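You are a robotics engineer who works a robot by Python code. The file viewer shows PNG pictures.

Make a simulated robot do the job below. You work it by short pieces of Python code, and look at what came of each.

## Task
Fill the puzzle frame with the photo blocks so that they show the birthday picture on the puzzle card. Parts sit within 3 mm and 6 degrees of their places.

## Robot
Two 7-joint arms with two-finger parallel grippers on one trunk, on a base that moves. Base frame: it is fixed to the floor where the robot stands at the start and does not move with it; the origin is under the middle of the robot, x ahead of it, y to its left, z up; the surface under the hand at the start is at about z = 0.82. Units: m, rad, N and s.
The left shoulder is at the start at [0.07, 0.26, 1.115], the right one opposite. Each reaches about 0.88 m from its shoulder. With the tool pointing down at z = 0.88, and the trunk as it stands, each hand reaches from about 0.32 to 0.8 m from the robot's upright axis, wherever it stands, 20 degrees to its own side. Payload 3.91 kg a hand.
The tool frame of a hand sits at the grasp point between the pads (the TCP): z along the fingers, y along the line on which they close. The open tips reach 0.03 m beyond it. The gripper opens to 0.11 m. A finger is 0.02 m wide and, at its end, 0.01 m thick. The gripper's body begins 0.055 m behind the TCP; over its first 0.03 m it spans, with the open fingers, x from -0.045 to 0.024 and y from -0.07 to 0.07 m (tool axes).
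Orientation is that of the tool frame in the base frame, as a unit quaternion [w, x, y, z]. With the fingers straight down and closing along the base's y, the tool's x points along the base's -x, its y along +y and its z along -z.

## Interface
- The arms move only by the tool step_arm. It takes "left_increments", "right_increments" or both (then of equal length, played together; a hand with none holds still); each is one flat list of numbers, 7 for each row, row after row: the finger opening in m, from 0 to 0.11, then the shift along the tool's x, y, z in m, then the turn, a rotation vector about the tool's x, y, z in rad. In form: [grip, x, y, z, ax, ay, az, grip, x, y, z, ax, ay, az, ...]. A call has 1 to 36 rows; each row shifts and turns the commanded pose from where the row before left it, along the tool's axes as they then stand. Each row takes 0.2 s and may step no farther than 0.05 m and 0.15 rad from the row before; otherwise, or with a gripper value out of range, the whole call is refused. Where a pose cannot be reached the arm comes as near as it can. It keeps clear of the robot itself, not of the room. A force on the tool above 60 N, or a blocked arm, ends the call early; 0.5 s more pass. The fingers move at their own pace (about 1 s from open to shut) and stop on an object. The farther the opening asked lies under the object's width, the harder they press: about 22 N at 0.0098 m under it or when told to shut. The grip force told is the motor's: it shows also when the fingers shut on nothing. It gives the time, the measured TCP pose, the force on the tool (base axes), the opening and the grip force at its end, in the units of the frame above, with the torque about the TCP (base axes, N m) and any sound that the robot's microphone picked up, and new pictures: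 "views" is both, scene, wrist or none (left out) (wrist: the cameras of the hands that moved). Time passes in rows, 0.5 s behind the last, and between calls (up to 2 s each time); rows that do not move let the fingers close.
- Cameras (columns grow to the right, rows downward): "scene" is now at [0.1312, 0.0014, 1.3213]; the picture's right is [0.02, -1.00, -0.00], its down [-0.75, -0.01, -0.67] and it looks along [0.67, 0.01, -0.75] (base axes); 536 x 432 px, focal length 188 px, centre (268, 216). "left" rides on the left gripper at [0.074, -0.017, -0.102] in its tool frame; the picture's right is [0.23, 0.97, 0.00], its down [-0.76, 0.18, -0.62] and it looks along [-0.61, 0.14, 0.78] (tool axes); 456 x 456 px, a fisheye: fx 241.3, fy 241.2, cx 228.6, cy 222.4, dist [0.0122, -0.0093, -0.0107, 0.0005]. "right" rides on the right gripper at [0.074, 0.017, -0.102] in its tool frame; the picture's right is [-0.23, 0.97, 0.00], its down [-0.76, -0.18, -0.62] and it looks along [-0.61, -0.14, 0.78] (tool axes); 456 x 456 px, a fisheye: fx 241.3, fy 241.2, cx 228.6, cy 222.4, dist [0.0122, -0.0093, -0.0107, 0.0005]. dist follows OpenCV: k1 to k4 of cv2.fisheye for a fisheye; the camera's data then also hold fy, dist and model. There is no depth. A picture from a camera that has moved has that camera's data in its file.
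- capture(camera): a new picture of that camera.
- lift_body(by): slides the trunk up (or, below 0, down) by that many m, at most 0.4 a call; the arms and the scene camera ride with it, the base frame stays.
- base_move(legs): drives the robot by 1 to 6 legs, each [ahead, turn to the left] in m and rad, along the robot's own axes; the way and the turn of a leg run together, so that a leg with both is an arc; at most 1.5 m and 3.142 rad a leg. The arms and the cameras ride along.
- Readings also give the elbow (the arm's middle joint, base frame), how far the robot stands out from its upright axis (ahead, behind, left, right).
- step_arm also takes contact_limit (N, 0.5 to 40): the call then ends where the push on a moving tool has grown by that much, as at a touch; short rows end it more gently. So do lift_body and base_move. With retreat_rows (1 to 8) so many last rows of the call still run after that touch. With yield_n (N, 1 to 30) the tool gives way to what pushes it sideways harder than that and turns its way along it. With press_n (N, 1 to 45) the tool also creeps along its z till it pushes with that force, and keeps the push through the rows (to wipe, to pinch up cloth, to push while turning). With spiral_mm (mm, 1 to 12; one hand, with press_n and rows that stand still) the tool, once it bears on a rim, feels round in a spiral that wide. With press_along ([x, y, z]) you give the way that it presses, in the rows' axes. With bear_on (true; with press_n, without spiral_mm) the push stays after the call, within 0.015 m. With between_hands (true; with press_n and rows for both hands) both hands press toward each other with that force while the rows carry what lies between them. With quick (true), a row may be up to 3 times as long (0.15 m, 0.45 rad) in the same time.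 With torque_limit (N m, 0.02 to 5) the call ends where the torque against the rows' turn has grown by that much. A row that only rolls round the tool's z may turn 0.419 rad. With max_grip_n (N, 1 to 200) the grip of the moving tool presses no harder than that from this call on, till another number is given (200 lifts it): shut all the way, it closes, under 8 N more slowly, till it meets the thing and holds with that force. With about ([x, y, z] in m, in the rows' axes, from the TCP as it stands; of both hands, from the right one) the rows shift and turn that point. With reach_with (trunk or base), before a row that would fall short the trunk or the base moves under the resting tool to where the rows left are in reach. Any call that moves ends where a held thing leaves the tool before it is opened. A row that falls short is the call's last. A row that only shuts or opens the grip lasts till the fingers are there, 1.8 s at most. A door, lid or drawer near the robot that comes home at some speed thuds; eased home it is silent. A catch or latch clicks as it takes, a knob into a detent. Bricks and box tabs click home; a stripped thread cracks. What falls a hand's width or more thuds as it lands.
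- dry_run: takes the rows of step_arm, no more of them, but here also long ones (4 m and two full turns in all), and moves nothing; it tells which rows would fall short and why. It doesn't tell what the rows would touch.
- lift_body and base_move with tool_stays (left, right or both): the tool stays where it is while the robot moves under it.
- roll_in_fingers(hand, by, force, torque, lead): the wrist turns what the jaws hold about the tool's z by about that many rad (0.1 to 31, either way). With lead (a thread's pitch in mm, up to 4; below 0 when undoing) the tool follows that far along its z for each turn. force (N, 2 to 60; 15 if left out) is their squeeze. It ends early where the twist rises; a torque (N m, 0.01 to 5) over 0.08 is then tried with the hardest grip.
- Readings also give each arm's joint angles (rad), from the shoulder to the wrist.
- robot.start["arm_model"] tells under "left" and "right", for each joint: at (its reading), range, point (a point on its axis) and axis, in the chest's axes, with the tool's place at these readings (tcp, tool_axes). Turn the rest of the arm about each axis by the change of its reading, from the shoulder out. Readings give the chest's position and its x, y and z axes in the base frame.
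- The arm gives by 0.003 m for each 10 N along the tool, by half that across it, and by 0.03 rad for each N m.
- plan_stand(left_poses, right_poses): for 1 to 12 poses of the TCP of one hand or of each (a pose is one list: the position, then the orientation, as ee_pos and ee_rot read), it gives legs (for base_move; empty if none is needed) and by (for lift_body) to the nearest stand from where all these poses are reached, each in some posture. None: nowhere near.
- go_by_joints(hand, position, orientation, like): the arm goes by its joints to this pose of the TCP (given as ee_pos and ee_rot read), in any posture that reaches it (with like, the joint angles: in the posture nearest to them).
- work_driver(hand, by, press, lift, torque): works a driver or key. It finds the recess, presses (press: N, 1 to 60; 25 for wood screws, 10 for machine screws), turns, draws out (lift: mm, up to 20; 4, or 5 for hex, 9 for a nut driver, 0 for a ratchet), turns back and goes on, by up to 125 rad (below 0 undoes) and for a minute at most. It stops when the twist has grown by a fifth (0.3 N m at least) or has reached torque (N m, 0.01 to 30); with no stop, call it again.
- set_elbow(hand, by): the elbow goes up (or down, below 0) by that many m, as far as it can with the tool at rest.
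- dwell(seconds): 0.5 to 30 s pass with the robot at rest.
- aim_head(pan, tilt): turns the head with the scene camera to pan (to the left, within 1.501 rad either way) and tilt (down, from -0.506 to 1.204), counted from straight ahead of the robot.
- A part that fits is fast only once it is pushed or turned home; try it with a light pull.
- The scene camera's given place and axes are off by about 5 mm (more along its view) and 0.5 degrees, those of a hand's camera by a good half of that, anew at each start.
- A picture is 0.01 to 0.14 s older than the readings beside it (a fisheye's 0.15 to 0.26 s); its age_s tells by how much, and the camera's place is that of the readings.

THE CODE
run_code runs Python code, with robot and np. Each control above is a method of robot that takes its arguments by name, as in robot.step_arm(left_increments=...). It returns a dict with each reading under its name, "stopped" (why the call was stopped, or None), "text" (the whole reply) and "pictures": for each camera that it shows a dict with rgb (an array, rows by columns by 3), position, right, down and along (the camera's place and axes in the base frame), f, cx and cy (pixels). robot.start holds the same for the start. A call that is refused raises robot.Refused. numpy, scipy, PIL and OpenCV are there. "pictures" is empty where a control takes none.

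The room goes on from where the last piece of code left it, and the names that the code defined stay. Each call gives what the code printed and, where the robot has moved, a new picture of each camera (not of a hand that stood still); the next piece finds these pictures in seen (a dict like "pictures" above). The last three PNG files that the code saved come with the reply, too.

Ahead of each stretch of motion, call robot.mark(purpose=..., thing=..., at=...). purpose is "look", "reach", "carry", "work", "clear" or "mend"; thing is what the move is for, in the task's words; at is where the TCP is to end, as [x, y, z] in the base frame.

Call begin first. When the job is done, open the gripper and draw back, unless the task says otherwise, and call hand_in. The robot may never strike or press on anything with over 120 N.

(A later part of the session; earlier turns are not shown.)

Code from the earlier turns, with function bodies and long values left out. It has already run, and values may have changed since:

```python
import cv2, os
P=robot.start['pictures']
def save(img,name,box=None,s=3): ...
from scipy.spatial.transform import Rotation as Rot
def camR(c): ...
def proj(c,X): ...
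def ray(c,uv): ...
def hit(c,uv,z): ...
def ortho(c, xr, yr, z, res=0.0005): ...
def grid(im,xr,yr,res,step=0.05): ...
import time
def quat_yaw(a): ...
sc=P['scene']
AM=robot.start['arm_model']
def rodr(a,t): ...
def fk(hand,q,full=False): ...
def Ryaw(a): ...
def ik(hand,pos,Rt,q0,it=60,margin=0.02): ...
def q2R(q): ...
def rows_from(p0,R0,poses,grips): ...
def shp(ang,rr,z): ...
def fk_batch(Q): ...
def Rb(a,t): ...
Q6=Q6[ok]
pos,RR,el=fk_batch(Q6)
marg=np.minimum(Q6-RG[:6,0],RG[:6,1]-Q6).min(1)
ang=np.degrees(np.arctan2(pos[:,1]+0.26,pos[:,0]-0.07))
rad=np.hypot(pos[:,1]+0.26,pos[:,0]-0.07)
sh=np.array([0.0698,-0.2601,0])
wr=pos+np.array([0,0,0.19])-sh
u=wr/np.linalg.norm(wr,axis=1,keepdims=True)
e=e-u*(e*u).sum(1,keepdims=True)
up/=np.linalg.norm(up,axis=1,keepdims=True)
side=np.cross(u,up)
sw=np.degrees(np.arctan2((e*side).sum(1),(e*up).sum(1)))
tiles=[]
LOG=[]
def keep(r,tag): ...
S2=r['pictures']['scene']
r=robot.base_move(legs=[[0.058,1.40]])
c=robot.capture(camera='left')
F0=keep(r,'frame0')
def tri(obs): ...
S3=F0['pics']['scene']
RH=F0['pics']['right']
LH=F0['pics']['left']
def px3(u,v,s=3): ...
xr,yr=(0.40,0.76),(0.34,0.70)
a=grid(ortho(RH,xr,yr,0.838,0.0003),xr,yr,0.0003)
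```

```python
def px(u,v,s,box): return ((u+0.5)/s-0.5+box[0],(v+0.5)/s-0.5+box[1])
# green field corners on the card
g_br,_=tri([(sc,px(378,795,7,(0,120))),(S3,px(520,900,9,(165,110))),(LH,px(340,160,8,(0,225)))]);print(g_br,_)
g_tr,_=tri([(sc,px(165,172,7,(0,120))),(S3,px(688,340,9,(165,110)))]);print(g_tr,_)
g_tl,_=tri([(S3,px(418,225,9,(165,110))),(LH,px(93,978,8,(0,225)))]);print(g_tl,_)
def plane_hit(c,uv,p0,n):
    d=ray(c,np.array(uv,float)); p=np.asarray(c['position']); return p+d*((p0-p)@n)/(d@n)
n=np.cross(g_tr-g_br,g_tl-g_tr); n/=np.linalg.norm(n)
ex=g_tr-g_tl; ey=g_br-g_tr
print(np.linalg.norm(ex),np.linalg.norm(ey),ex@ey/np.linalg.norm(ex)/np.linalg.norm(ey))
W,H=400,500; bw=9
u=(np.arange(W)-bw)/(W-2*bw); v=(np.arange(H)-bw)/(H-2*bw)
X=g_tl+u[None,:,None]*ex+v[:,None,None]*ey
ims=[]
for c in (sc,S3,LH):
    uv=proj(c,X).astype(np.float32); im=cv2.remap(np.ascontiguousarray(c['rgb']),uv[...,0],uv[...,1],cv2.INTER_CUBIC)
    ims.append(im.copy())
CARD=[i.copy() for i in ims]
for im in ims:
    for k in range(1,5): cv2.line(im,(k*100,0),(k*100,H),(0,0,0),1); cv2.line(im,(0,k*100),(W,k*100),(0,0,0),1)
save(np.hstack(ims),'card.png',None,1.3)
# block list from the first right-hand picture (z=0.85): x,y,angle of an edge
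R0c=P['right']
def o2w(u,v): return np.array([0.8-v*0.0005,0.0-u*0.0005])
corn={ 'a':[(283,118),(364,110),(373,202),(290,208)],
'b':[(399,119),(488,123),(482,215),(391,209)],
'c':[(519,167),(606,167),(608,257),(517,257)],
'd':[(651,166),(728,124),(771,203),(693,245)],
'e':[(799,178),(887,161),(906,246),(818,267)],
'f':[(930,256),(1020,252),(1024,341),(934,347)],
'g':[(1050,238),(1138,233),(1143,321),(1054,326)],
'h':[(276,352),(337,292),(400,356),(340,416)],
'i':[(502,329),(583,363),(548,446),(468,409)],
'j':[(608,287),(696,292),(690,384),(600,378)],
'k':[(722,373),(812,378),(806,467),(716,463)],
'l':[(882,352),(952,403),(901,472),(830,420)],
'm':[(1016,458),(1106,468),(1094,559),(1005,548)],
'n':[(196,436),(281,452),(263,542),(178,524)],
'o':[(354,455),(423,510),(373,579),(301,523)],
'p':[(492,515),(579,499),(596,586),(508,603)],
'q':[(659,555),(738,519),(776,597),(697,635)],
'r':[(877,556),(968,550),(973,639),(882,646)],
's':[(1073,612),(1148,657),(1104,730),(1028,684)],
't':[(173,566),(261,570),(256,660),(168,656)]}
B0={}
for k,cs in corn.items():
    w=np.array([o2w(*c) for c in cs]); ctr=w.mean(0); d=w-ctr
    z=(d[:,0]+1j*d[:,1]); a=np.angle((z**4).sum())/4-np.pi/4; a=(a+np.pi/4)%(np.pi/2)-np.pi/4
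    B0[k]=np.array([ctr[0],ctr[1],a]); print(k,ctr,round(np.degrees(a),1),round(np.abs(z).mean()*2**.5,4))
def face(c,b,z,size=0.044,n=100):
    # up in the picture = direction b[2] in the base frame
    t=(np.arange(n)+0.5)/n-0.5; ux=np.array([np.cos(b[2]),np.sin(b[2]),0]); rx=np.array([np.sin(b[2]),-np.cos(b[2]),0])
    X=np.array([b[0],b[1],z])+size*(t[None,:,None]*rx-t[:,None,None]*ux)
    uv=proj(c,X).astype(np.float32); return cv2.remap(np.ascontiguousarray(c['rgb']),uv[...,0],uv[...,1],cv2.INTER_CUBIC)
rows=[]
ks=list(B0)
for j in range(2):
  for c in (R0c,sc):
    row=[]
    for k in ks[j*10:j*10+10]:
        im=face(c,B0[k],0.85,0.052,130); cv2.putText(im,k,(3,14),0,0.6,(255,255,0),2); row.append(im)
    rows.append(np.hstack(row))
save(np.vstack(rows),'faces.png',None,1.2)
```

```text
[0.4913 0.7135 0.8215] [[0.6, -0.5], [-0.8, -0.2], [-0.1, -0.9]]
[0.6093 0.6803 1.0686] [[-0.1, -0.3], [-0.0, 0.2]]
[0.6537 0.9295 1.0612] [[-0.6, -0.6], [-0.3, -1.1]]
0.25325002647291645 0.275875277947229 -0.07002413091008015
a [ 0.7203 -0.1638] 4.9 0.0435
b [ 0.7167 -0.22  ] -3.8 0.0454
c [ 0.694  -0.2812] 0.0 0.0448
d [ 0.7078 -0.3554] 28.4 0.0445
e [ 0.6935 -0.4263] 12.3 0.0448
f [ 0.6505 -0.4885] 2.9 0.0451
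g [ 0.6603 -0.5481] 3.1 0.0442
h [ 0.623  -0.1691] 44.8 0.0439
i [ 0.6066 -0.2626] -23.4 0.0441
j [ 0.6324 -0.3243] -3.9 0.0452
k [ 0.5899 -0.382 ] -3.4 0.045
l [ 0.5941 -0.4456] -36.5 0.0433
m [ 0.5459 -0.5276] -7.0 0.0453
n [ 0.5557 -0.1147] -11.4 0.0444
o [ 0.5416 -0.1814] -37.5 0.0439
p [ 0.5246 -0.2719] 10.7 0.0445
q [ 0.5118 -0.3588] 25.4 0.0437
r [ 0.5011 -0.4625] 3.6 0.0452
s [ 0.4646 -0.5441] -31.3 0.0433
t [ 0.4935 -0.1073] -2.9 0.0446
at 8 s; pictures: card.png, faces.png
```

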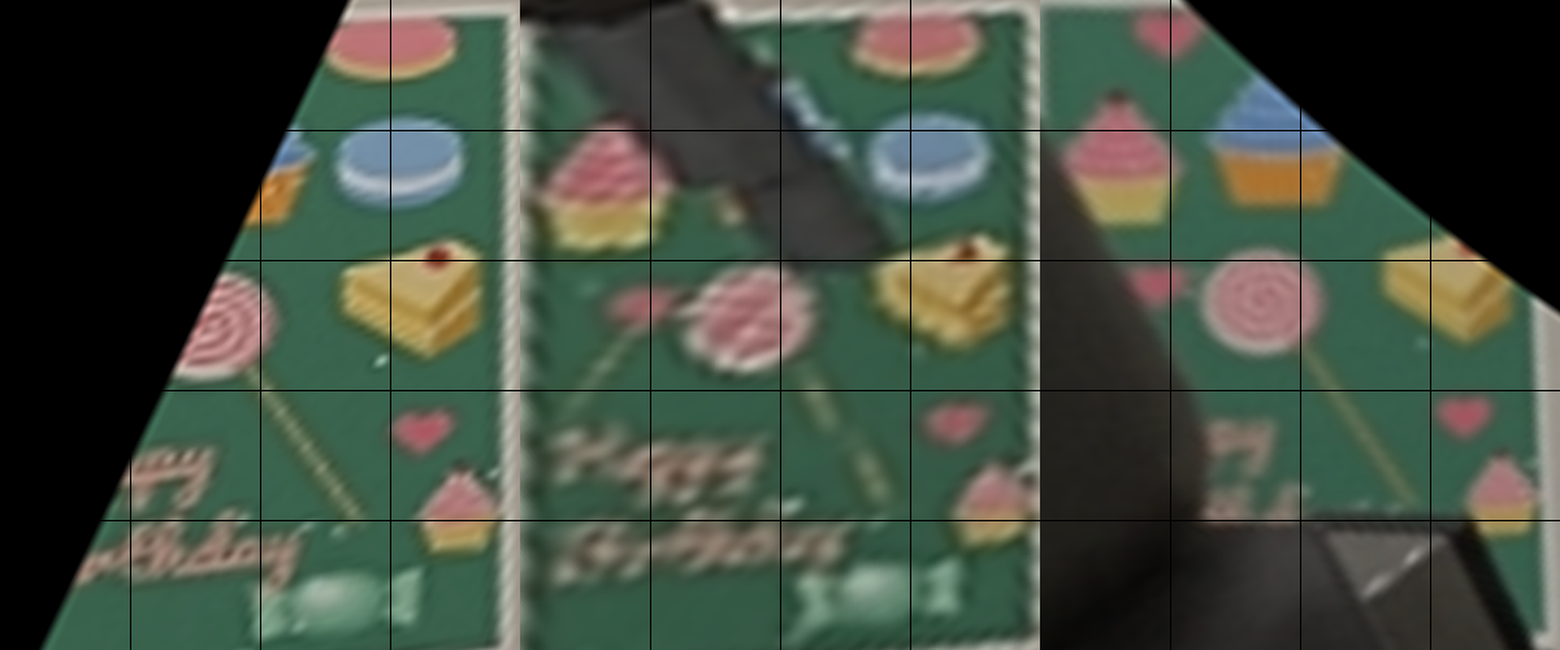

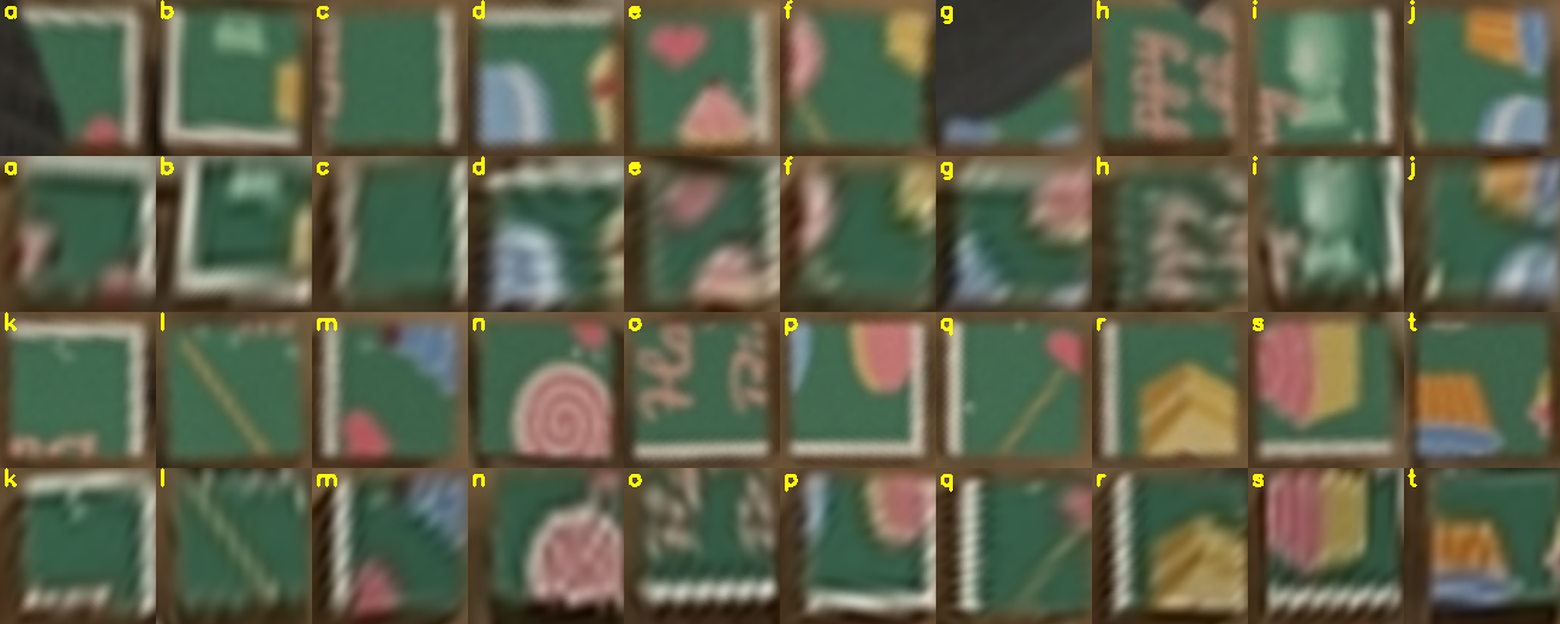

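```python
LAY=[['a','m','g','p'],['s','t','j','d'],['q','n','f','r'],['o','h','l','e'],['k','c','i','b']]
UPD=dict(a='R',m='L',g='U',p='R',s='L',t='D',j='R',d='L',q='U',n='R',f='U',r='D',o='L',h='L',l='D',e='U',k='D',c='L',i='L',b='R')
ofs=dict(U=0,L=np.pi/2,D=np.pi,R=-np.pi/2)
def wrap(a): return (a+np.pi)%(2*np.pi)-np.pi
BL={k:np.array([b[0],b[1],wrap(b[2]+ofs[UPD[k]])]) for k,b in B0.items()}
CELL={k:(i,j) for i,row in enumerate(LAY) for j,k in enumerate(row)}
im=np.vstack([np.hstack([face(R0c if k not in 'ag' else sc,BL[k],0.85,0.045,130) for k in row]) for row in LAY])
save(np.hstack([im,cv2.resize(CARD[1],(520,650)),cv2.resize(CARD[2],(520,650))]),'asm.png',None,1)
cur=LOG[-1]
def Rz(a): return Rot.from_euler('z',a).as_matrix()
def r2w(p,base): return Rz(base[2])@np.array(p)+np.array([base[0],base[1],0])
for up in (0.06,0.10,0.14,0.18):
  for ang in (15,-15,-35,-50):
    poses=[(shp(-5,0.45,0.97-up),Ryaw(0.5)),(shp((ang-5)/2,0.45,0.97-up),Ryaw(1.0))]
    for rr,z in ((0.45,0.97),(0.36,0.97),(0.3,0.97),(0.3,0.875),(0.45,0.875),(0.58,0.97),(0.58,0.875),(0.61,0.97),(0.61,0.875),(0.63,0.97),(0.63,0.875),(0.65,0.875)): poses.append((shp(ang,rr,z-up),Ryaw(1.5)))
    poses=[(r2w(p,cur['base']),Rz(cur['base'][2])@R) for p,R in poses]
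    r=robot.dry_run(right_increments=rows_from(cur['p'],cur['R'],poses,[0.06]*len(poses)))
    print(up,ang,r['text'][:150])
```

```text
0.06 15 right hand would fall short: row 14 (row 14: joint 3 at its end (1 is at the shoulder); short by 0.006 m and 0.0 rad; another posture of the arm reach
0.06 -15 right hand would fall short: row 14 (row 14: joint 3 at its end (1 is at the shoulder); short by 0.005 m and 0.0 rad; another posture of the arm reach
0.06 -35 right hand would fall short: row 14 (row 14: joint 3 at its end (1 is at the shoulder); short by 0.004 m and 0.0 rad; another posture of the arm reach
0.06 -50 right hand would fall short: row 3, 4, 5, 6, 7, 14 (row 3: joint 3, 5 at its end (1 is at the shoulder); short by 0.048 m and 0.122 rad; another postu
0.1 15 right hand would fall short: row 14 (row 14: joint 3 at its end (1 is at the shoulder); short by 0.01 m and 0.0 rad; another posture of the arm reache
0.1 -15 right hand would fall short: row 14 (row 14: joint 3 at its end (1 is at the shoulder); short by 0.007 m and 0.0 rad; another posture of the arm reach
0.1 -35 right hand would fall short: row 14 (row 14: joint 3 at its end (1 is at the shoulder); short by 0.005 m and 0.0 rad; another posture of the arm reach
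0.1 -50 right hand would fall short: row 3, 4, 5, 6 (row 3: joint 3, 5 at its end (1 is at the shoulder); short by 0.016 m and 0.035 rad; another posture of t
0.14 15 right hand would fall short: row 14 (row 14: joint 3 at its end (1 is at the shoulder); short by 0.018 m and 0.0 rad; another posture of the arm reach
0.14 -15 right hand would fall short: row 14 (row 14: joint 3 at its end (1 is at the shoulder); short by 0.012 m and 0.0 rad; another posture of the arm reach
0.14 -35 right hand would fall short: row 14 (row 14: joint 3 at its end (1 is at the shoulder); short by 0.009 m and 0.0 rad; another posture of the arm reach
0.14 -50 right hand would fall short: row 4, 5, 14 (row 4: joint 3, 5 at its end (1 is at the shoulder); short by 0.051 m and 0.0 rad; another posture of the a
0.18 15 right hand would fall short: row 13, 14 (row 13: joint 3 at its end (1 is at the shoulder); short by 0.024 m and 0.0 rad; another posture of the arm r
0.18 -15 right hand would fall short: row 14 (row 14: joint 3 at its end (1 is at the shoulder); short by 0.021 m and 0.0 rad; another posture of the arm reach
0.18 -35 right hand would fall short: row 14 (row 14: joint 3 at its end (1 is at the shoulder); short by 0.015 m and 0.0 rad; another posture of the arm reach
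0.18 -50 right hand would fall short: row 14 (row 14: joint 3 at its end (1 is at the shoulder); short by 0.008 m and 0.0 rad; another posture of the arm reach
at 8 s; pictures: scene, asm.png
```

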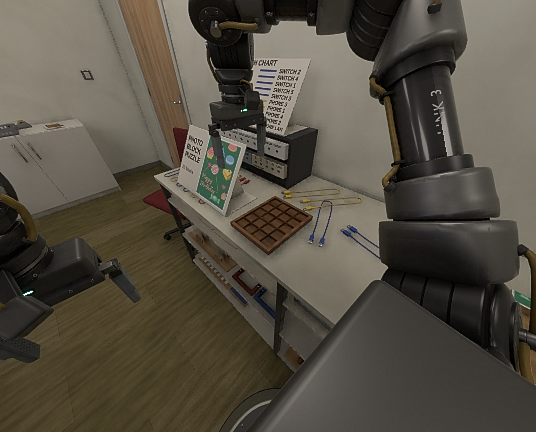

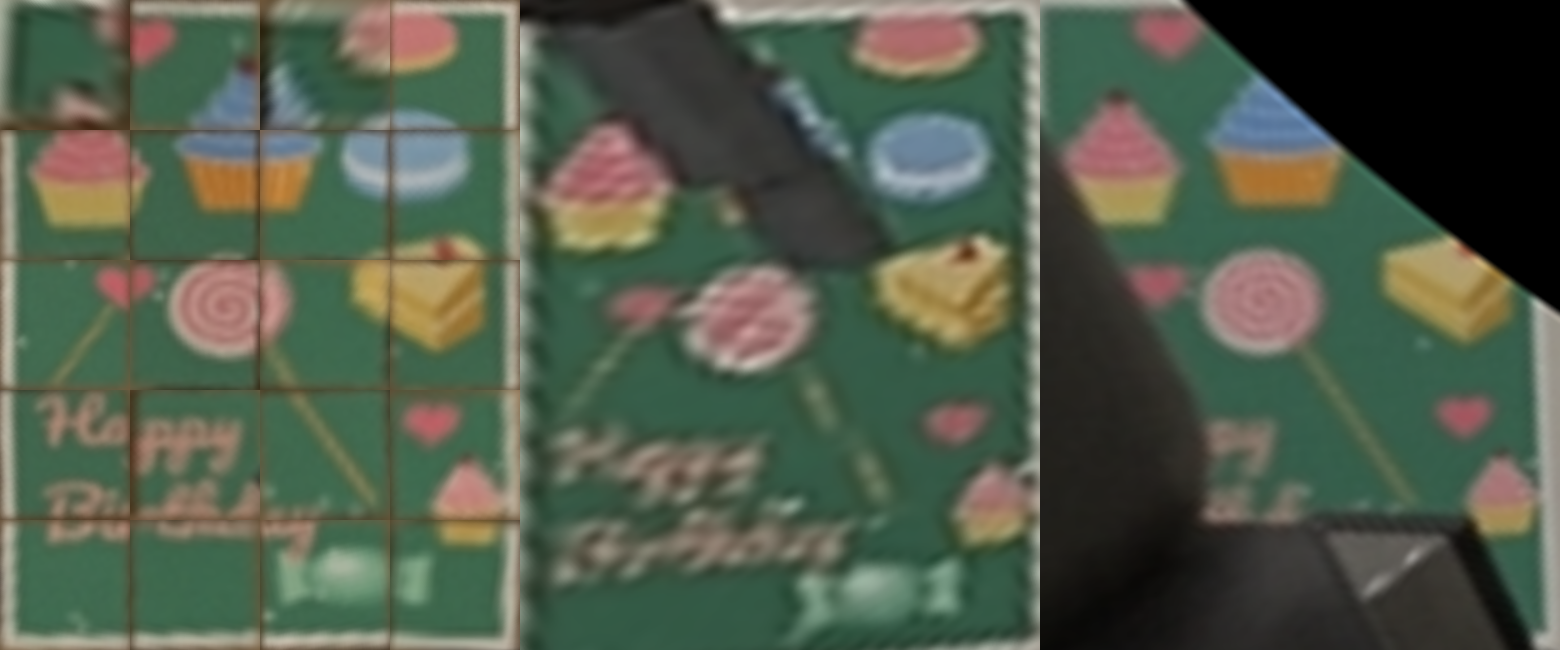

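```python
# joint 7 reading for hand yaw 0 (robot frame) as a function of posture
xt=RR@np.array(AM['right']['tool_axes'][0]); yaw_at=np.arctan2(-xt[:,1],-xt[:,0])
q70=AM['right']['at'][6]+yaw_at   # q7 = q70 - yaw
s=(np.abs(pos[:,2]+0.32)<0.05)&(Q6[:,1]<np.pi/2)&(sw>15)&(sw<80)&(Q6[:,2]<-0.8)
for rr in (0.34,0.45,0.55,0.61):
    out=[]
    for a in (15,0,-20,-40):
        t=s&(np.abs(rad-rr)<0.015)&(np.abs(ang-a)<3)
        v=wrap(q70[t]-2)+2; m=marg[t]
        out.append('%d: %.2f [%.2f %.2f]'%(a,v[np.argsort(-m)[:10]].mean(),np.percentile(v,5),np.percentile(v,95)))
    print(rr,out)
FR=np.array([0.5665,0.4935,np.radians(-4.9)]); PITCH=0.0472
def cellpos(i,j,fr=None,pitch=None):
    fr=FR if fr is None else fr; pitch=pitch or PITCH
    return fr[:2]+Rz(fr[2])[:2,:2]@np.array([(2-i)*pitch,(1.5-j)*pitch])
def polar(p,base):
    l=Rz(-base[2])[:2,:2]@(np.array(p[:2])-base[:2])-np.array([0.07,-0.26]); return np.hypot(*l),np.degrees(np.arctan2(l[1],l[0]))
def heading_for(p,bxy,side):
    best=None
    for h in np.radians(np.arange(-25,110,0.5)):
        r_,a_=polar(p,np.array([bxy[0],bxy[1],h]))
        amin=-22 if r_<0.42 else (-22-(r_-0.42)/0.16*13 if r_<0.58 else -35)
        c=side*h*1.0+max(0,r_-0.585)*25+max(0,r_-0.615)*60+max(0,0.36-r_)*25+max(0,amin-a_)*0.05+max(0,-46-a_)*0.3+max(0,a_-8)*0.1
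        if best is None or c<best[0]: best=(c,h,r_,a_)
    return best[1:]
bxy=np.array([0.039,0.035])
HP={};HC={}
for k in BL:
    HP[k]=heading_for(BL[k],bxy,-1); HC[k]=heading_for(cellpos(*CELL[k]),bxy,1)
    print(k,CELL[k],'pick h %.0f r %.3f a %.0f'%(np.degrees(HP[k][0]),HP[k][1],HP[k][2]),' place h %.0f r %.3f a %.0f'%(np.degrees(HC[k][0]),HC[k][1],HC[k][2]),' up %.0f'%np.degrees(BL[k][2]))
```

```text
code12:11: RuntimeWarning: Mean of empty slice.
  out.append('%d: %.2f [%.2f %.2f]'%(a,v[np.argsort(-m)[:10]].mean(),np.percentile(v,5),np.percentile(v,95)))
numpy/_core/_methods.py:144: RuntimeWarning: invalid value encountered in scalar divide
  ret = ret.dtype.type(ret / rcount)
Traceback (most recent call last):
  File "code12", line 11, in <module>
    out.append('%d: %.2f [%.2f %.2f]'%(a,v[np.argsort(-m)[:10]].mean(),np.percentile(v,5),np.percentile(v,95)))
                                                                       ~~~~~~~~~~~~~^^^^^
IndexError: index -1 is out of bounds for axis 0 with size 0
at 8 s; pictures: none, as the robot has not moved
```

```python
angs=np.degrees(np.arctan2(pos[:,1]+0.26,pos[:,0]-0.07))
for rr in (0.34,0.45,0.55,0.61):
    out=[]
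    for a in (15,0,-20,-40):
        t=s&(np.abs(rad-rr)<0.015)&(np.abs(angs-a)<3)
        v=wrap(q70[t]-2)+2; m=marg[t]
        out.append('%d: %.2f [%.2f %.2f]'%(a,v[np.argsort(-m)[:10]].mean(),np.percentile(v,5),np.percentile(v,95)))
    print(rr,out)
FR=np.array([0.5665,0.4935,np.radians(-4.9)]); PITCH=0.0472
def cellpos(i,j,fr=None,pitch=None):
    fr=FR if fr is None else fr; pitch=pitch or PITCH
    return fr[:2]+Rz(fr[2])[:2,:2]@np.array([(2-i)*pitch,(1.5-j)*pitch])
def polar(p,base):
    l=Rz(-base[2])[:2,:2]@(np.array(p[:2])-base[:2])-np.array([0.07,-0.26]); return np.hypot(*l),np.degrees(np.arctan2(l[1],l[0]))
def heading_for(p,bxy,side):
    best=None
    for h in np.radians(np.arange(-25,110,0.5)):
        r_,a_=polar(p,np.array([bxy[0],bxy[1],h]))
        amin=-22 if r_<0.42 else (-22-(r_-0.42)/0.16*13 if r_<0.58 else -35)
        c=side*h*1.0+max(0,r_-0.585)*25+max(0,r_-0.615)*60+max(0,0.36-r_)*25+max(0,amin-a_)*0.05+max(0,-46-a_)*0.3+max(0,a_-8)*0.1
        if best is None or c<best[0]: best=(c,h,r_,a_)
    return best[1:]
bxy=np.array([0.039,0.035])
HP={};HC={}
for k in BL:
    HP[k]=heading_for(BL[k],bxy,-1); HC[k]=heading_for(cellpos(*CELL[k]),bxy,1)
    print(k,CELL[k],'pick h %.0f r %.3f a %.0f'%(np.degrees(HP[k][0]),HP[k][1],HP[k][2]),' place h %.0f r %.3f a %.0f'%(np.degrees(HC[k][0]),HC[k][1],HC[k][2]),' up %.0f'%np.degrees(BL[k][2]))
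```

```text
0.34 ['15: 3.29 [3.26 3.42]', '0: 3.04 [2.99 3.14]', '-20: 2.69 [2.61 2.80]', '-40: 2.34 [2.27 2.45]']
0.45 ['15: 3.03 [2.91 3.20]', '0: 2.76 [2.62 2.90]', '-20: 2.41 [2.26 2.48]', '-40: 2.02 [1.91 2.09]']
0.55 ['15: 2.77 [2.50 3.01]', '0: 2.48 [2.24 2.66]', '-20: 2.14 [1.88 2.28]', '-40: 1.75 [1.52 1.85]']
0.61 ['15: 2.51 [1.90 2.84]', '0: 2.26 [1.85 2.45]', '-20: 1.89 [1.25 2.10]', '-40: 1.48 [1.07 1.69]']
a (0, 0) pick h 28 r 0.497 a -28  place h 87 r 0.590 a -35  up -85
b (4, 3) pick h 24 r 0.510 a -29  place h 63 r 0.483 a 8  up -94
c (4, 1) pick h 19 r 0.513 a -29  place h 64 r 0.565 a 8  up 90
d (1, 3) pick h 16 r 0.553 a -33  place h 52 r 0.585 a 5  up 118
e (3, 3) pick h 12 r 0.576 a -35  place h 58 r 0.520 a 8  up 12
f (2, 2) pick h 6 r 0.581 a -35  place h 57 r 0.584 a 6  up 3
g (0, 2) pick h 12 r 0.607 a -46  place h 66 r 0.585 a -14  up 3
h (3, 1) pick h 23 r 0.418 a -22  place h 63 r 0.584 a 5  up 135
i (4, 2) pick h 15 r 0.438 a -23  place h 64 r 0.524 a 8  up 67
j (1, 2) pick h 12 r 0.484 a -27  place h 61 r 0.585 a -3  up -94
k (4, 0) pick h 6 r 0.482 a -27  place h 70 r 0.584 a 2  up 177
l (3, 2) pick h 4 r 0.519 a -30  place h 59 r 0.558 a 8  up 143
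m (0, 1) pick h -2 r 0.539 a -31  place h 77 r 0.584 a -24  up 83
n (2, 1) pick h 22 r 0.360 a -12  place h 66 r 0.584 a -3  up -101
o (3, 0) pick h 17 r 0.360 a -15  place h 73 r 0.584 a -5  up 52
p (0, 3) pick h 12 r 0.371 a -22  place h 58 r 0.584 a -5  up -79
q (2, 0) pick h 2 r 0.415 a -22  place h 76 r 0.585 a -13  up 25
r (2, 3) pick h -4 r 0.472 a -26  place h 53 r 0.559 a 8  up -176
s (1, 0) pick h -10 r 0.506 a -28  place h 82 r 0.585 a -24  up 59
t (1, 1) pick h 9 r 0.360 a 8  place h 71 r 0.584 a -13  up 177
at 8 s; pictures: none, as the robot has not moved
```

```python
BS=0.0445
def rect(c,a,hx,hy):
    R=Rz(a)[:2,:2]; return np.array([c[:2]+R@np.array(v) for v in ((hx,hy),(-hx,hy),(-hx,-hy),(hx,-hy))])
def seg_d(p,a,b):
    t=np.clip((p-a)@(b-a)/((b-a)@(b-a)),0,1); return np.linalg.norm(p-a-t*(b-a))
def poly_d(A,B):
    sep=False; pen=1
    for Pn,Qn in ((A,B),(B,A)):
        for i in range(4):
            e_=Pn[(i+1)%4]-Pn[i]; nn=np.array([e_[1],-e_[0]]); nn/=np.linalg.norm(nn)
            g=((Qn-Pn[i])@nn).min()
            if g>0: sep=True
            pen=min(pen,-g)
    if not sep: return -pen
    return min(seg_d(p,Qn[i],Qn[(i+1)%4]) for Pn,Qn in ((A,B),(B,A)) for p in Pn for i in range(4))
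def finger_clear(b,yaw,o,op=0.054):
    cy=np.array([-np.sin(yaw),np.cos(yaw)]); ob=rect(o,o[2],BS/2,BS/2)
    return min(poly_d(rect(b[:2]+sg*cy*(op/2+0.005),yaw,0.01,0.005),ob) for sg in (1,-1))
def q70f(r_,a_): return 3.04-(r_-0.34)*2.75+np.radians(a_)
def options(BL,FR):
    O={}
    for k in BL:
        for kk in range(4):
            yp=BL[k][2]+kk*np.pi/2; yc=FR[2]+kk*np.pi/2
            q7p=wrap(q70f(*HP[k][1:])-(yp-HP[k][0])); q7c=wrap(q70f(*HC[k][1:])-(yc-HC[k][0]))
            if max(abs(q7p),abs(q7c))>2.7: continue
            if kk==3 and CELL[k][1]<=0: continue
            blk=frozenset(o for o in BL if o!=k and np.linalg.norm(BL[o][:2]-BL[k][:2])<0.1 and finger_clear(BL[k],yp,BL[o])<0.004)
            i,j=CELL[k]; nb=[(i,j-1),(i,j+1)] if kk%2==0 else [(i-1,j),(i+1,j)]
            nb=frozenset(LAY[a][b] for a,b in nb if 0<=a<5 and 0<=b<4)
            O[k,kk]=dict(rp=q70f(*HP[k][1:])-q7p,rc=q70f(*HC[k][1:])-q7c,q7p=q7p,q7c=q7c,blk=blk,nb=nb)
    return O
O=options(BL,FR)
for key,o in O.items(): print(key,'q7 %.2f %.2f'%(o['q7p'],o['q7c']),'blocked by',''.join(o['blk']),end=' | ' if key[1]<3 else '\n')
def search(O,done,rlast,width=4000,wdrop=2.0):
    beam={(frozenset(done),None):(0,rlast,[])}
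    for step in range(20-len(done)):
        nxt={}
        for (S,_),(c,rl,seq) in beam.items():
            for (k,kk),o in O.items():
                if k in S or not o['blk']<=S: continue
                drop=bool(o['nb']&S)
                c2=c+wdrop*drop+max(1.0,abs(o['rp']-rl))+max(1.0,abs(o['rc']-o['rp']))+(0.5 if kk==3 and CELL[k][1]==1 else 0)
                key=(S|{k},round(o['rc'],0))
                if key not in nxt or nxt[key][0]>c2: nxt[key]=(c2,o['rc'],seq+[(k,kk,drop)])
        def hh(S):
            t=0
            for k in BL:
                if k not in S: t+=min(wdrop*bool(o['nb']&S)+max(1.0,abs(o['rc']-o['rp'])) for o in OK_[k])
            return t
        OK_={k:[o for (a,b),o in O.items() if a==k] for k in BL}
        items=sorted(nxt.items(),key=lambda kv:kv[1][0]+hh(kv[0][0]))[:width]; beam=dict(items)
    return min(beam.values(),key=lambda v:v[0])
t0=time.time(); best=search(O,[],0.0,1200); print('\n',time.time()-t0,best[0])
rl=0
for k,kk,drop in best[2]:
    o=O[k,kk]; print(k,CELL[k],kk,'DROP' if drop else '    ','turn to pick %.2f, to place %.2f'%(o['rp']-rl,o['rc']-o['rp'])); rl=o['rc']
```

```text
('a', 1) q7 2.52 1.77 blocked by b | ('a', 2) q7 0.95 0.20 blocked by  | ('b', 0) q7 -2.16 -2.33 blocked by  | ('b', 1) q7 2.55 2.39 blocked by ca | ('b', 2) q7 0.98 0.81 blocked by  | ('b', 3) q7 -0.59 -0.76 blocked by ca
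('c', 0) q7 0.81 -2.51 blocked by  | ('c', 1) q7 -0.76 2.20 blocked by b | ('c', 2) q7 -2.33 0.63 blocked by  | ('c', 3) q7 2.38 -0.94 blocked by b
('d', 1) q7 -1.48 1.87 blocked by  | ('d', 3) q7 1.67 -1.27 blocked by 
('e', 0) q7 1.78 -2.51 blocked by  | ('e', 1) q7 0.21 2.20 blocked by  | ('e', 2) q7 -1.36 0.63 blocked by  | ('f', 1) q7 0.27 1.98 blocked by  | ('f', 2) q7 -1.30 0.40 blocked by g | ('g', 1) q7 0.08 1.80 blocked by  | ('g', 2) q7 -1.49 0.23 blocked by f | ('h', 0) q7 0.49 -2.64 blocked by  | ('h', 1) q7 -1.08 2.07 blocked by  | ('h', 2) q7 -2.65 0.50 blocked by  | ('h', 3) q7 2.06 -1.07 blocked by 
('i', 0) q7 1.46 -2.42 blocked by  | ('i', 1) q7 -0.11 2.29 blocked by  | ('i', 2) q7 -1.68 0.72 blocked by  | ('j', 1) q7 2.46 1.89 blocked by  | ('j', 2) q7 0.89 0.32 blocked by  | ('j', 3) q7 -0.68 -1.25 blocked by 
('k', 0) q7 -0.79 -2.55 blocked by l | ('k', 1) q7 -2.36 2.16 blocked by  | ('k', 2) q7 2.36 0.59 blocked by l | ('l', 0) q7 -0.41 -2.59 blocked by  | ('l', 1) q7 -1.98 2.12 blocked by f | ('l', 3) q7 1.16 -1.02 blocked by f
('m', 1) q7 -1.12 1.80 blocked by  | ('m', 2) q7 -2.69 0.23 blocked by  | ('m', 3) q7 2.02 -1.34 blocked by 
('n', 2) q7 1.79 0.42 blocked by t | ('n', 3) q7 0.22 -1.15 blocked by o
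('o', 0) q7 2.10 -2.64 blocked by  | ('o', 1) q7 0.53 2.07 blocked by  | ('o', 2) q7 -1.04 0.50 blocked by  | ('p', 1) q7 2.59 1.79 blocked by  | ('p', 2) q7 1.02 0.22 blocked by  | ('p', 3) q7 -0.55 -1.35 blocked by 
('q', 1) q7 0.48 1.98 blocked by  | ('q', 2) q7 -1.09 0.41 blocked by  | ('r', 0) q7 -1.05 -2.70 blocked by  | ('r', 1) q7 -2.62 2.02 blocked by  | ('r', 2) q7 2.10 0.44 blocked by  | ('r', 3) q7 0.53 -1.13 blocked by 
('s', 1) q7 -0.67 1.89 blocked by  | ('s', 2) q7 -2.25 0.32 blocked by  | ('t', 1) q7 -1.38 1.90 blocked by n | ('t', 3) q7 1.76 -1.24 blocked by n

 3.393446683883667 66.31573473891218
b (4, 3) 2      turn to pick 1.09, to place 0.88
s (1, 0) 1      turn to pick 0.80, to place -2.70
a (0, 0) 2      turn to pick 1.11, to place 0.37
i (4, 2) 1      turn to pick 0.93, to place -2.09
f (2, 2) 1      turn to pick 1.13, to place -1.02
g (0, 2) 1      turn to pick 0.93, to place -1.10
j (1, 2) 2      turn to pick 0.96, to place 0.71
p (0, 3) 3      turn to pick 1.14, to place 0.50
q (2, 0) 2      turn to pick -0.08, to place -1.82
r (2, 3) 3      turn to pick -0.02, to place 2.00
e (3, 3) 2      turn to pick -0.56, to place -1.09
m (0, 1) 1      turn to pick 1.01, to place -2.92
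l (3, 2) 3 DROP turn to pick 0.72, to place 2.73
o (3, 0) 2      turn to pick 0.16, to place -1.98
n (2, 1) 3      turn to pick 0.78, to place 0.91
d (1, 3) 1 DROP turn to pick -0.11, to place -2.78
k (4, 0) 2      turn to pick -0.75, to place 2.00
c (4, 1) 1      turn to pick 0.98, to place -2.45
t (1, 1) 3 DROP turn to pick 1.00, to place 2.02
h (3, 1) 1 DROP turn to pick 0.13, to place -3.14
at 8 s; pictures: none, as the robot has not moved
```

```python
PLAN=list(best[2])
def yaw_of(R): return np.arctan2(-R[1,0],-R[0,0])
def path(way,vmax=0.042,wmax=0.14,blend=0.35,ease=True):
    """way: rows of x,y,z,yaw (first = start). Rounded corners, eased ends. Returns the row poses."""
    W=np.array(way,float); sc_=np.array([vmax,vmax,vmax,wmax])
    pts=[W[0]]
    for i in range(1,len(W)-1):
        la=max(np.linalg.norm((W[i]-W[i-1])[:3])/vmax,abs((W[i]-W[i-1])[3])/wmax); lb=max(np.linalg.norm((W[i+1]-W[i])[:3])/vmax,abs((W[i+1]-W[i])[3])/wmax)
        a=W[i]+(W[i-1]-W[i])*min(blend,1.0/max(la,1e-6)); b=W[i]+(W[i+1]-W[i])*min(blend,1.0/max(lb,1e-6))
        for t in np.linspace(0,1,9): pts.append((1-t)**2*a+2*t*(1-t)*W[i]+t*t*b)
    pts.append(W[-1]); pts=np.array(pts); d=np.diff(pts,axis=0)
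    L=np.concatenate([[0],np.cumsum(np.maximum(np.linalg.norm(d[:,:3],axis=1)/vmax,np.abs(d[:,3])/wmax)+1e-9)])
    n=max(2,int(np.ceil(L[-1]+(1.0 if ease else 0))))
    w=np.ones(n)
    if ease: w[0]=0.5; w[-1]=0.5
    sN=np.cumsum(w)/w.sum()*L[-1]
    return np.column_stack([np.interp(sN,L,pts[:,k]) for k in range(4)])
def mkrows(st,poses,grip):
    g=np.broadcast_to(grip,len(poses))
    return rows_from(st['p'],st['R'],[(q[:3],Ryaw(q[3])) for q in poses],g)
def brief(r):
    print('t',r['time'],'stopped',r['stopped'],'p',r['right_ee_pos'],'yaw %.2f'%np.degrees(yaw_of(q2R(r['right_ee_rot']))),'F',r['right_contact_force'],'w',r['right_grip_width'],r['right_grip_force'],'q',r['right_joint angles'],'base',r['robot x, y, heading'],'chest z',r['chest position'][2])
    known=set(robot.start.keys())
    for k_,v_ in r.items():
        if k_ not in known: print('   ',k_,':',v_)
def arm(poses,grip,tag,views='wrist',check=True,**kw):
    st=LOG[-1]; rows=mkrows(st,poses,grip)
    if check:
        d=robot.dry_run(right_increments=rows)
        if 'short' in d['text']: raise RuntimeError(d['text'])
    r=robot.step_arm(right_increments=rows,views=views,**kw); brief(r); d=keep(r,tag); d['r']=r; return d
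def after_turn(p,yaw,base,h):
    """world pose now that becomes (p,yaw) once the base has swivelled to heading h"""
    dh=base[2]-h; c=np.array([base[0],base[1],0]); return np.append(Rz(dh)@(np.array(p)-c)+c,yaw+dh)
k,kk,_=PLAN[0]; yp=BL[k][2]+kk*np.pi/2
robot.mark(purpose='reach',thing='photo block for row 5, column 4',at=[float(BL[k][0]),float(BL[k][1]),0.872])
r=robot.lift_body(by=0.10,tool_stays='right'); brief(r); st=keep(r,'lift')
tgt=after_turn([BL[k][0],BL[k][1],0.95],yp,st['base'],HP[k][0]); y0=yaw_of(st['R']); tgt[3]=y0+wrap(tgt[3]-y0); print(tgt)
poses=path([np.append(st['p'],y0),tgt]); print(len(poses))
print(robot.dry_run(right_increments=mkrows(st,poses,0.056))['text'])
F1=arm(poses,0.056,'frame1')
save(F1['pics']['right']['rgb'],'r.png',None,3)
for d in LOG:
    if 'right' in d['pics']:
        c=d['pics']['right']; print(d['tag'],d['R'].T@(c['position']-d['p']),(d['R'].T@camR(c)).T.ravel())
print(F1['r']['right_ee_pos'],F1['r']['right_ee_rot'])
```

```text
t 10.0 stopped None p [0.4297, 0.4927, 1.1633] yaw 79.61 F [-0.5, 0.0, -0.1] w 0.1098 0.0 q [2.391, 0.546, -2.229, 1.723, -1.306, 0.644, 2.601] base [0.0368, 0.0341, 1.39] chest z 1.213
[0.6303 0.452  0.95   2.4759]
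9
every row is in reach
t 12.8 stopped None p [0.6303, 0.4522, 0.9525] yaw 142.08 F [0.0, -0.7, 0.2] w 0.0556 0.1 q [1.972, 0.956, -2.271, 1.527, -1.215, 0.241, 1.016] base [0.0368, 0.0341, 1.39] chest z 1.2141
    right joints allow a turn about the tool's z of : [1.92, -4.014]
start [ 0.0723  0.0173 -0.1003] [-0.2271  0.9739  0.0006 -0.7629 -0.1776 -0.6216 -0.6053 -0.1416  0.7833]
frame0 [ 0.0739  0.0165 -0.1013] [-0.2274  0.9738 -0.0009 -0.7619 -0.1785 -0.6226 -0.6064 -0.1409  0.7826]
frame1 [ 0.0734  0.0158 -0.1025] [-0.2275  0.9738 -0.0004 -0.7616 -0.1781 -0.6231 -0.6068 -0.1415  0.7821]
[0.6303, 0.4522, 0.9525] [0.0, 0.946, -0.325, 0.0]
at 13 s; pictures: scene, right, left, r.png
```

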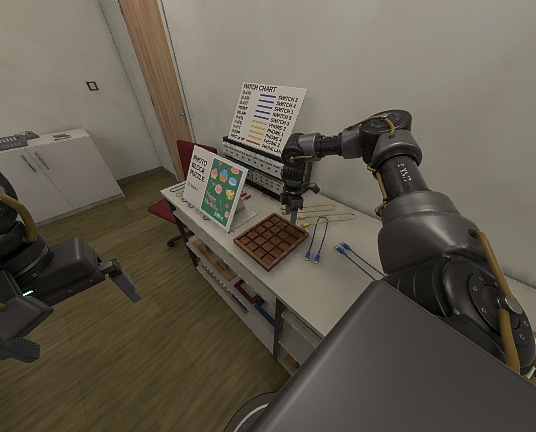

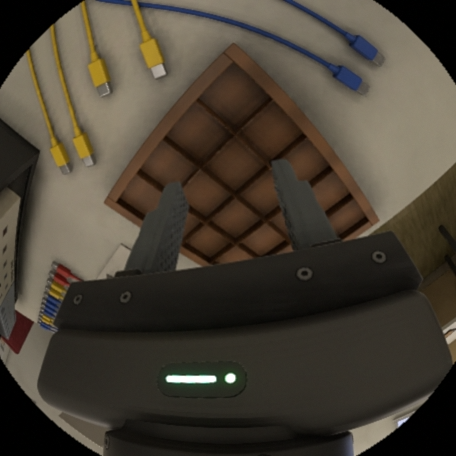

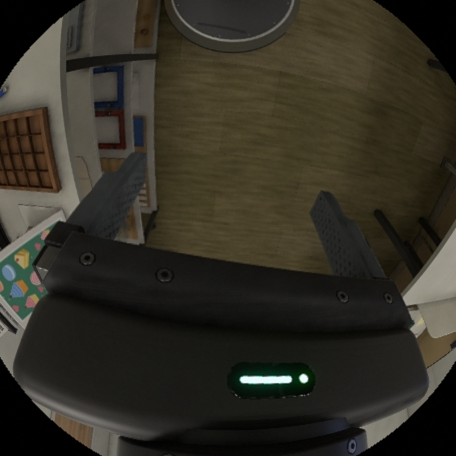

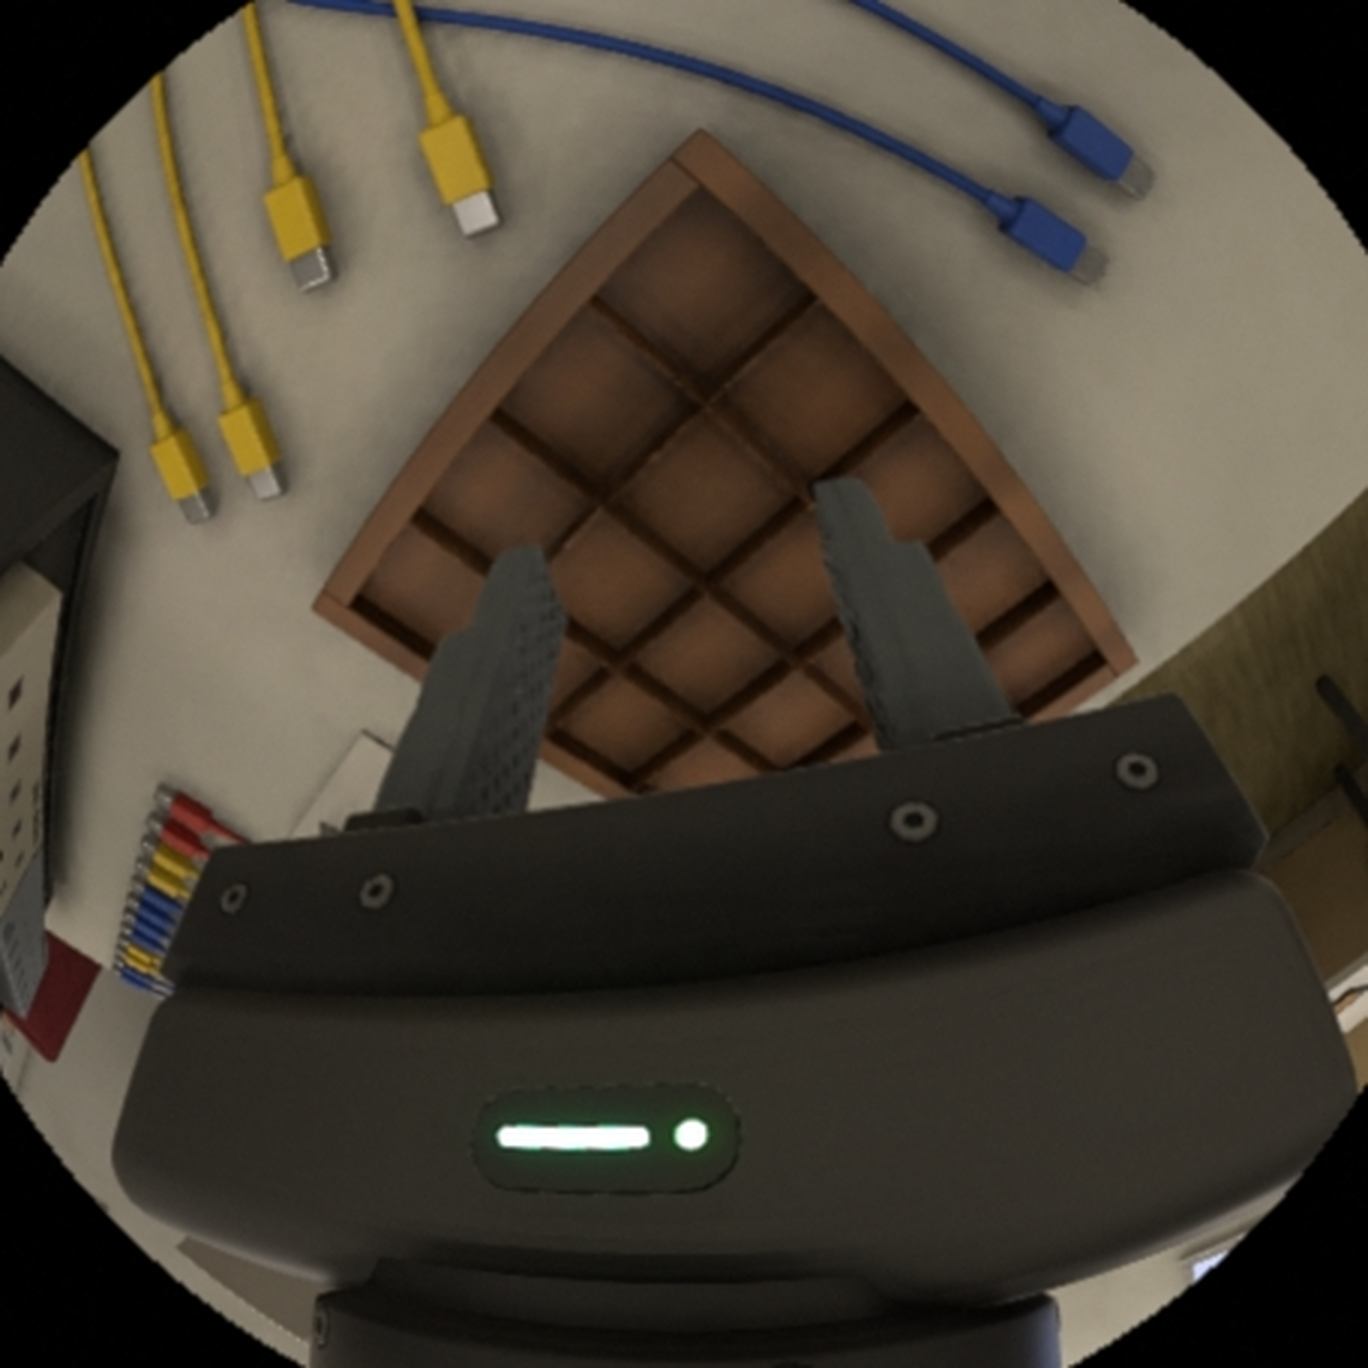

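```python
def ortho_fr(c,fr,z,hx=0.14,hy=0.12,res=0.00025):
    xs=np.arange(hx,-hx,-res); ys=np.arange(hy,-hy,-res)
    L=np.stack(np.broadcast_arrays(xs[:,None],ys[None,:],0.),-1)
    X=L@Rz(fr[2]).T+np.array([fr[0],fr[1],z]); uv=proj(c,X).astype(np.float32)
    return cv2.remap(np.ascontiguousarray(c['rgb']),uv[...,0],uv[...,1],cv2.INTER_CUBIC)
def bright(im,g=1.8): return np.clip(im.astype(float)*g,0,255).astype(np.uint8)
C1=F1['pics']['right']
save(bright(ortho_fr(C1,FR,0.836)),'o.png',None,1.2)
save(bright(C1['rgb'],2.2),'r.png',(170,90,300,260),8)
S4=seen['scene']; L4=seen['left']
save(S4['rgb'],'c.png',(180,140,320,280),8)
print(C1['position'])
```

```text
[0.6785 0.3946 1.055 ]
at 13 s; pictures: o.png, r.png, c.png
```

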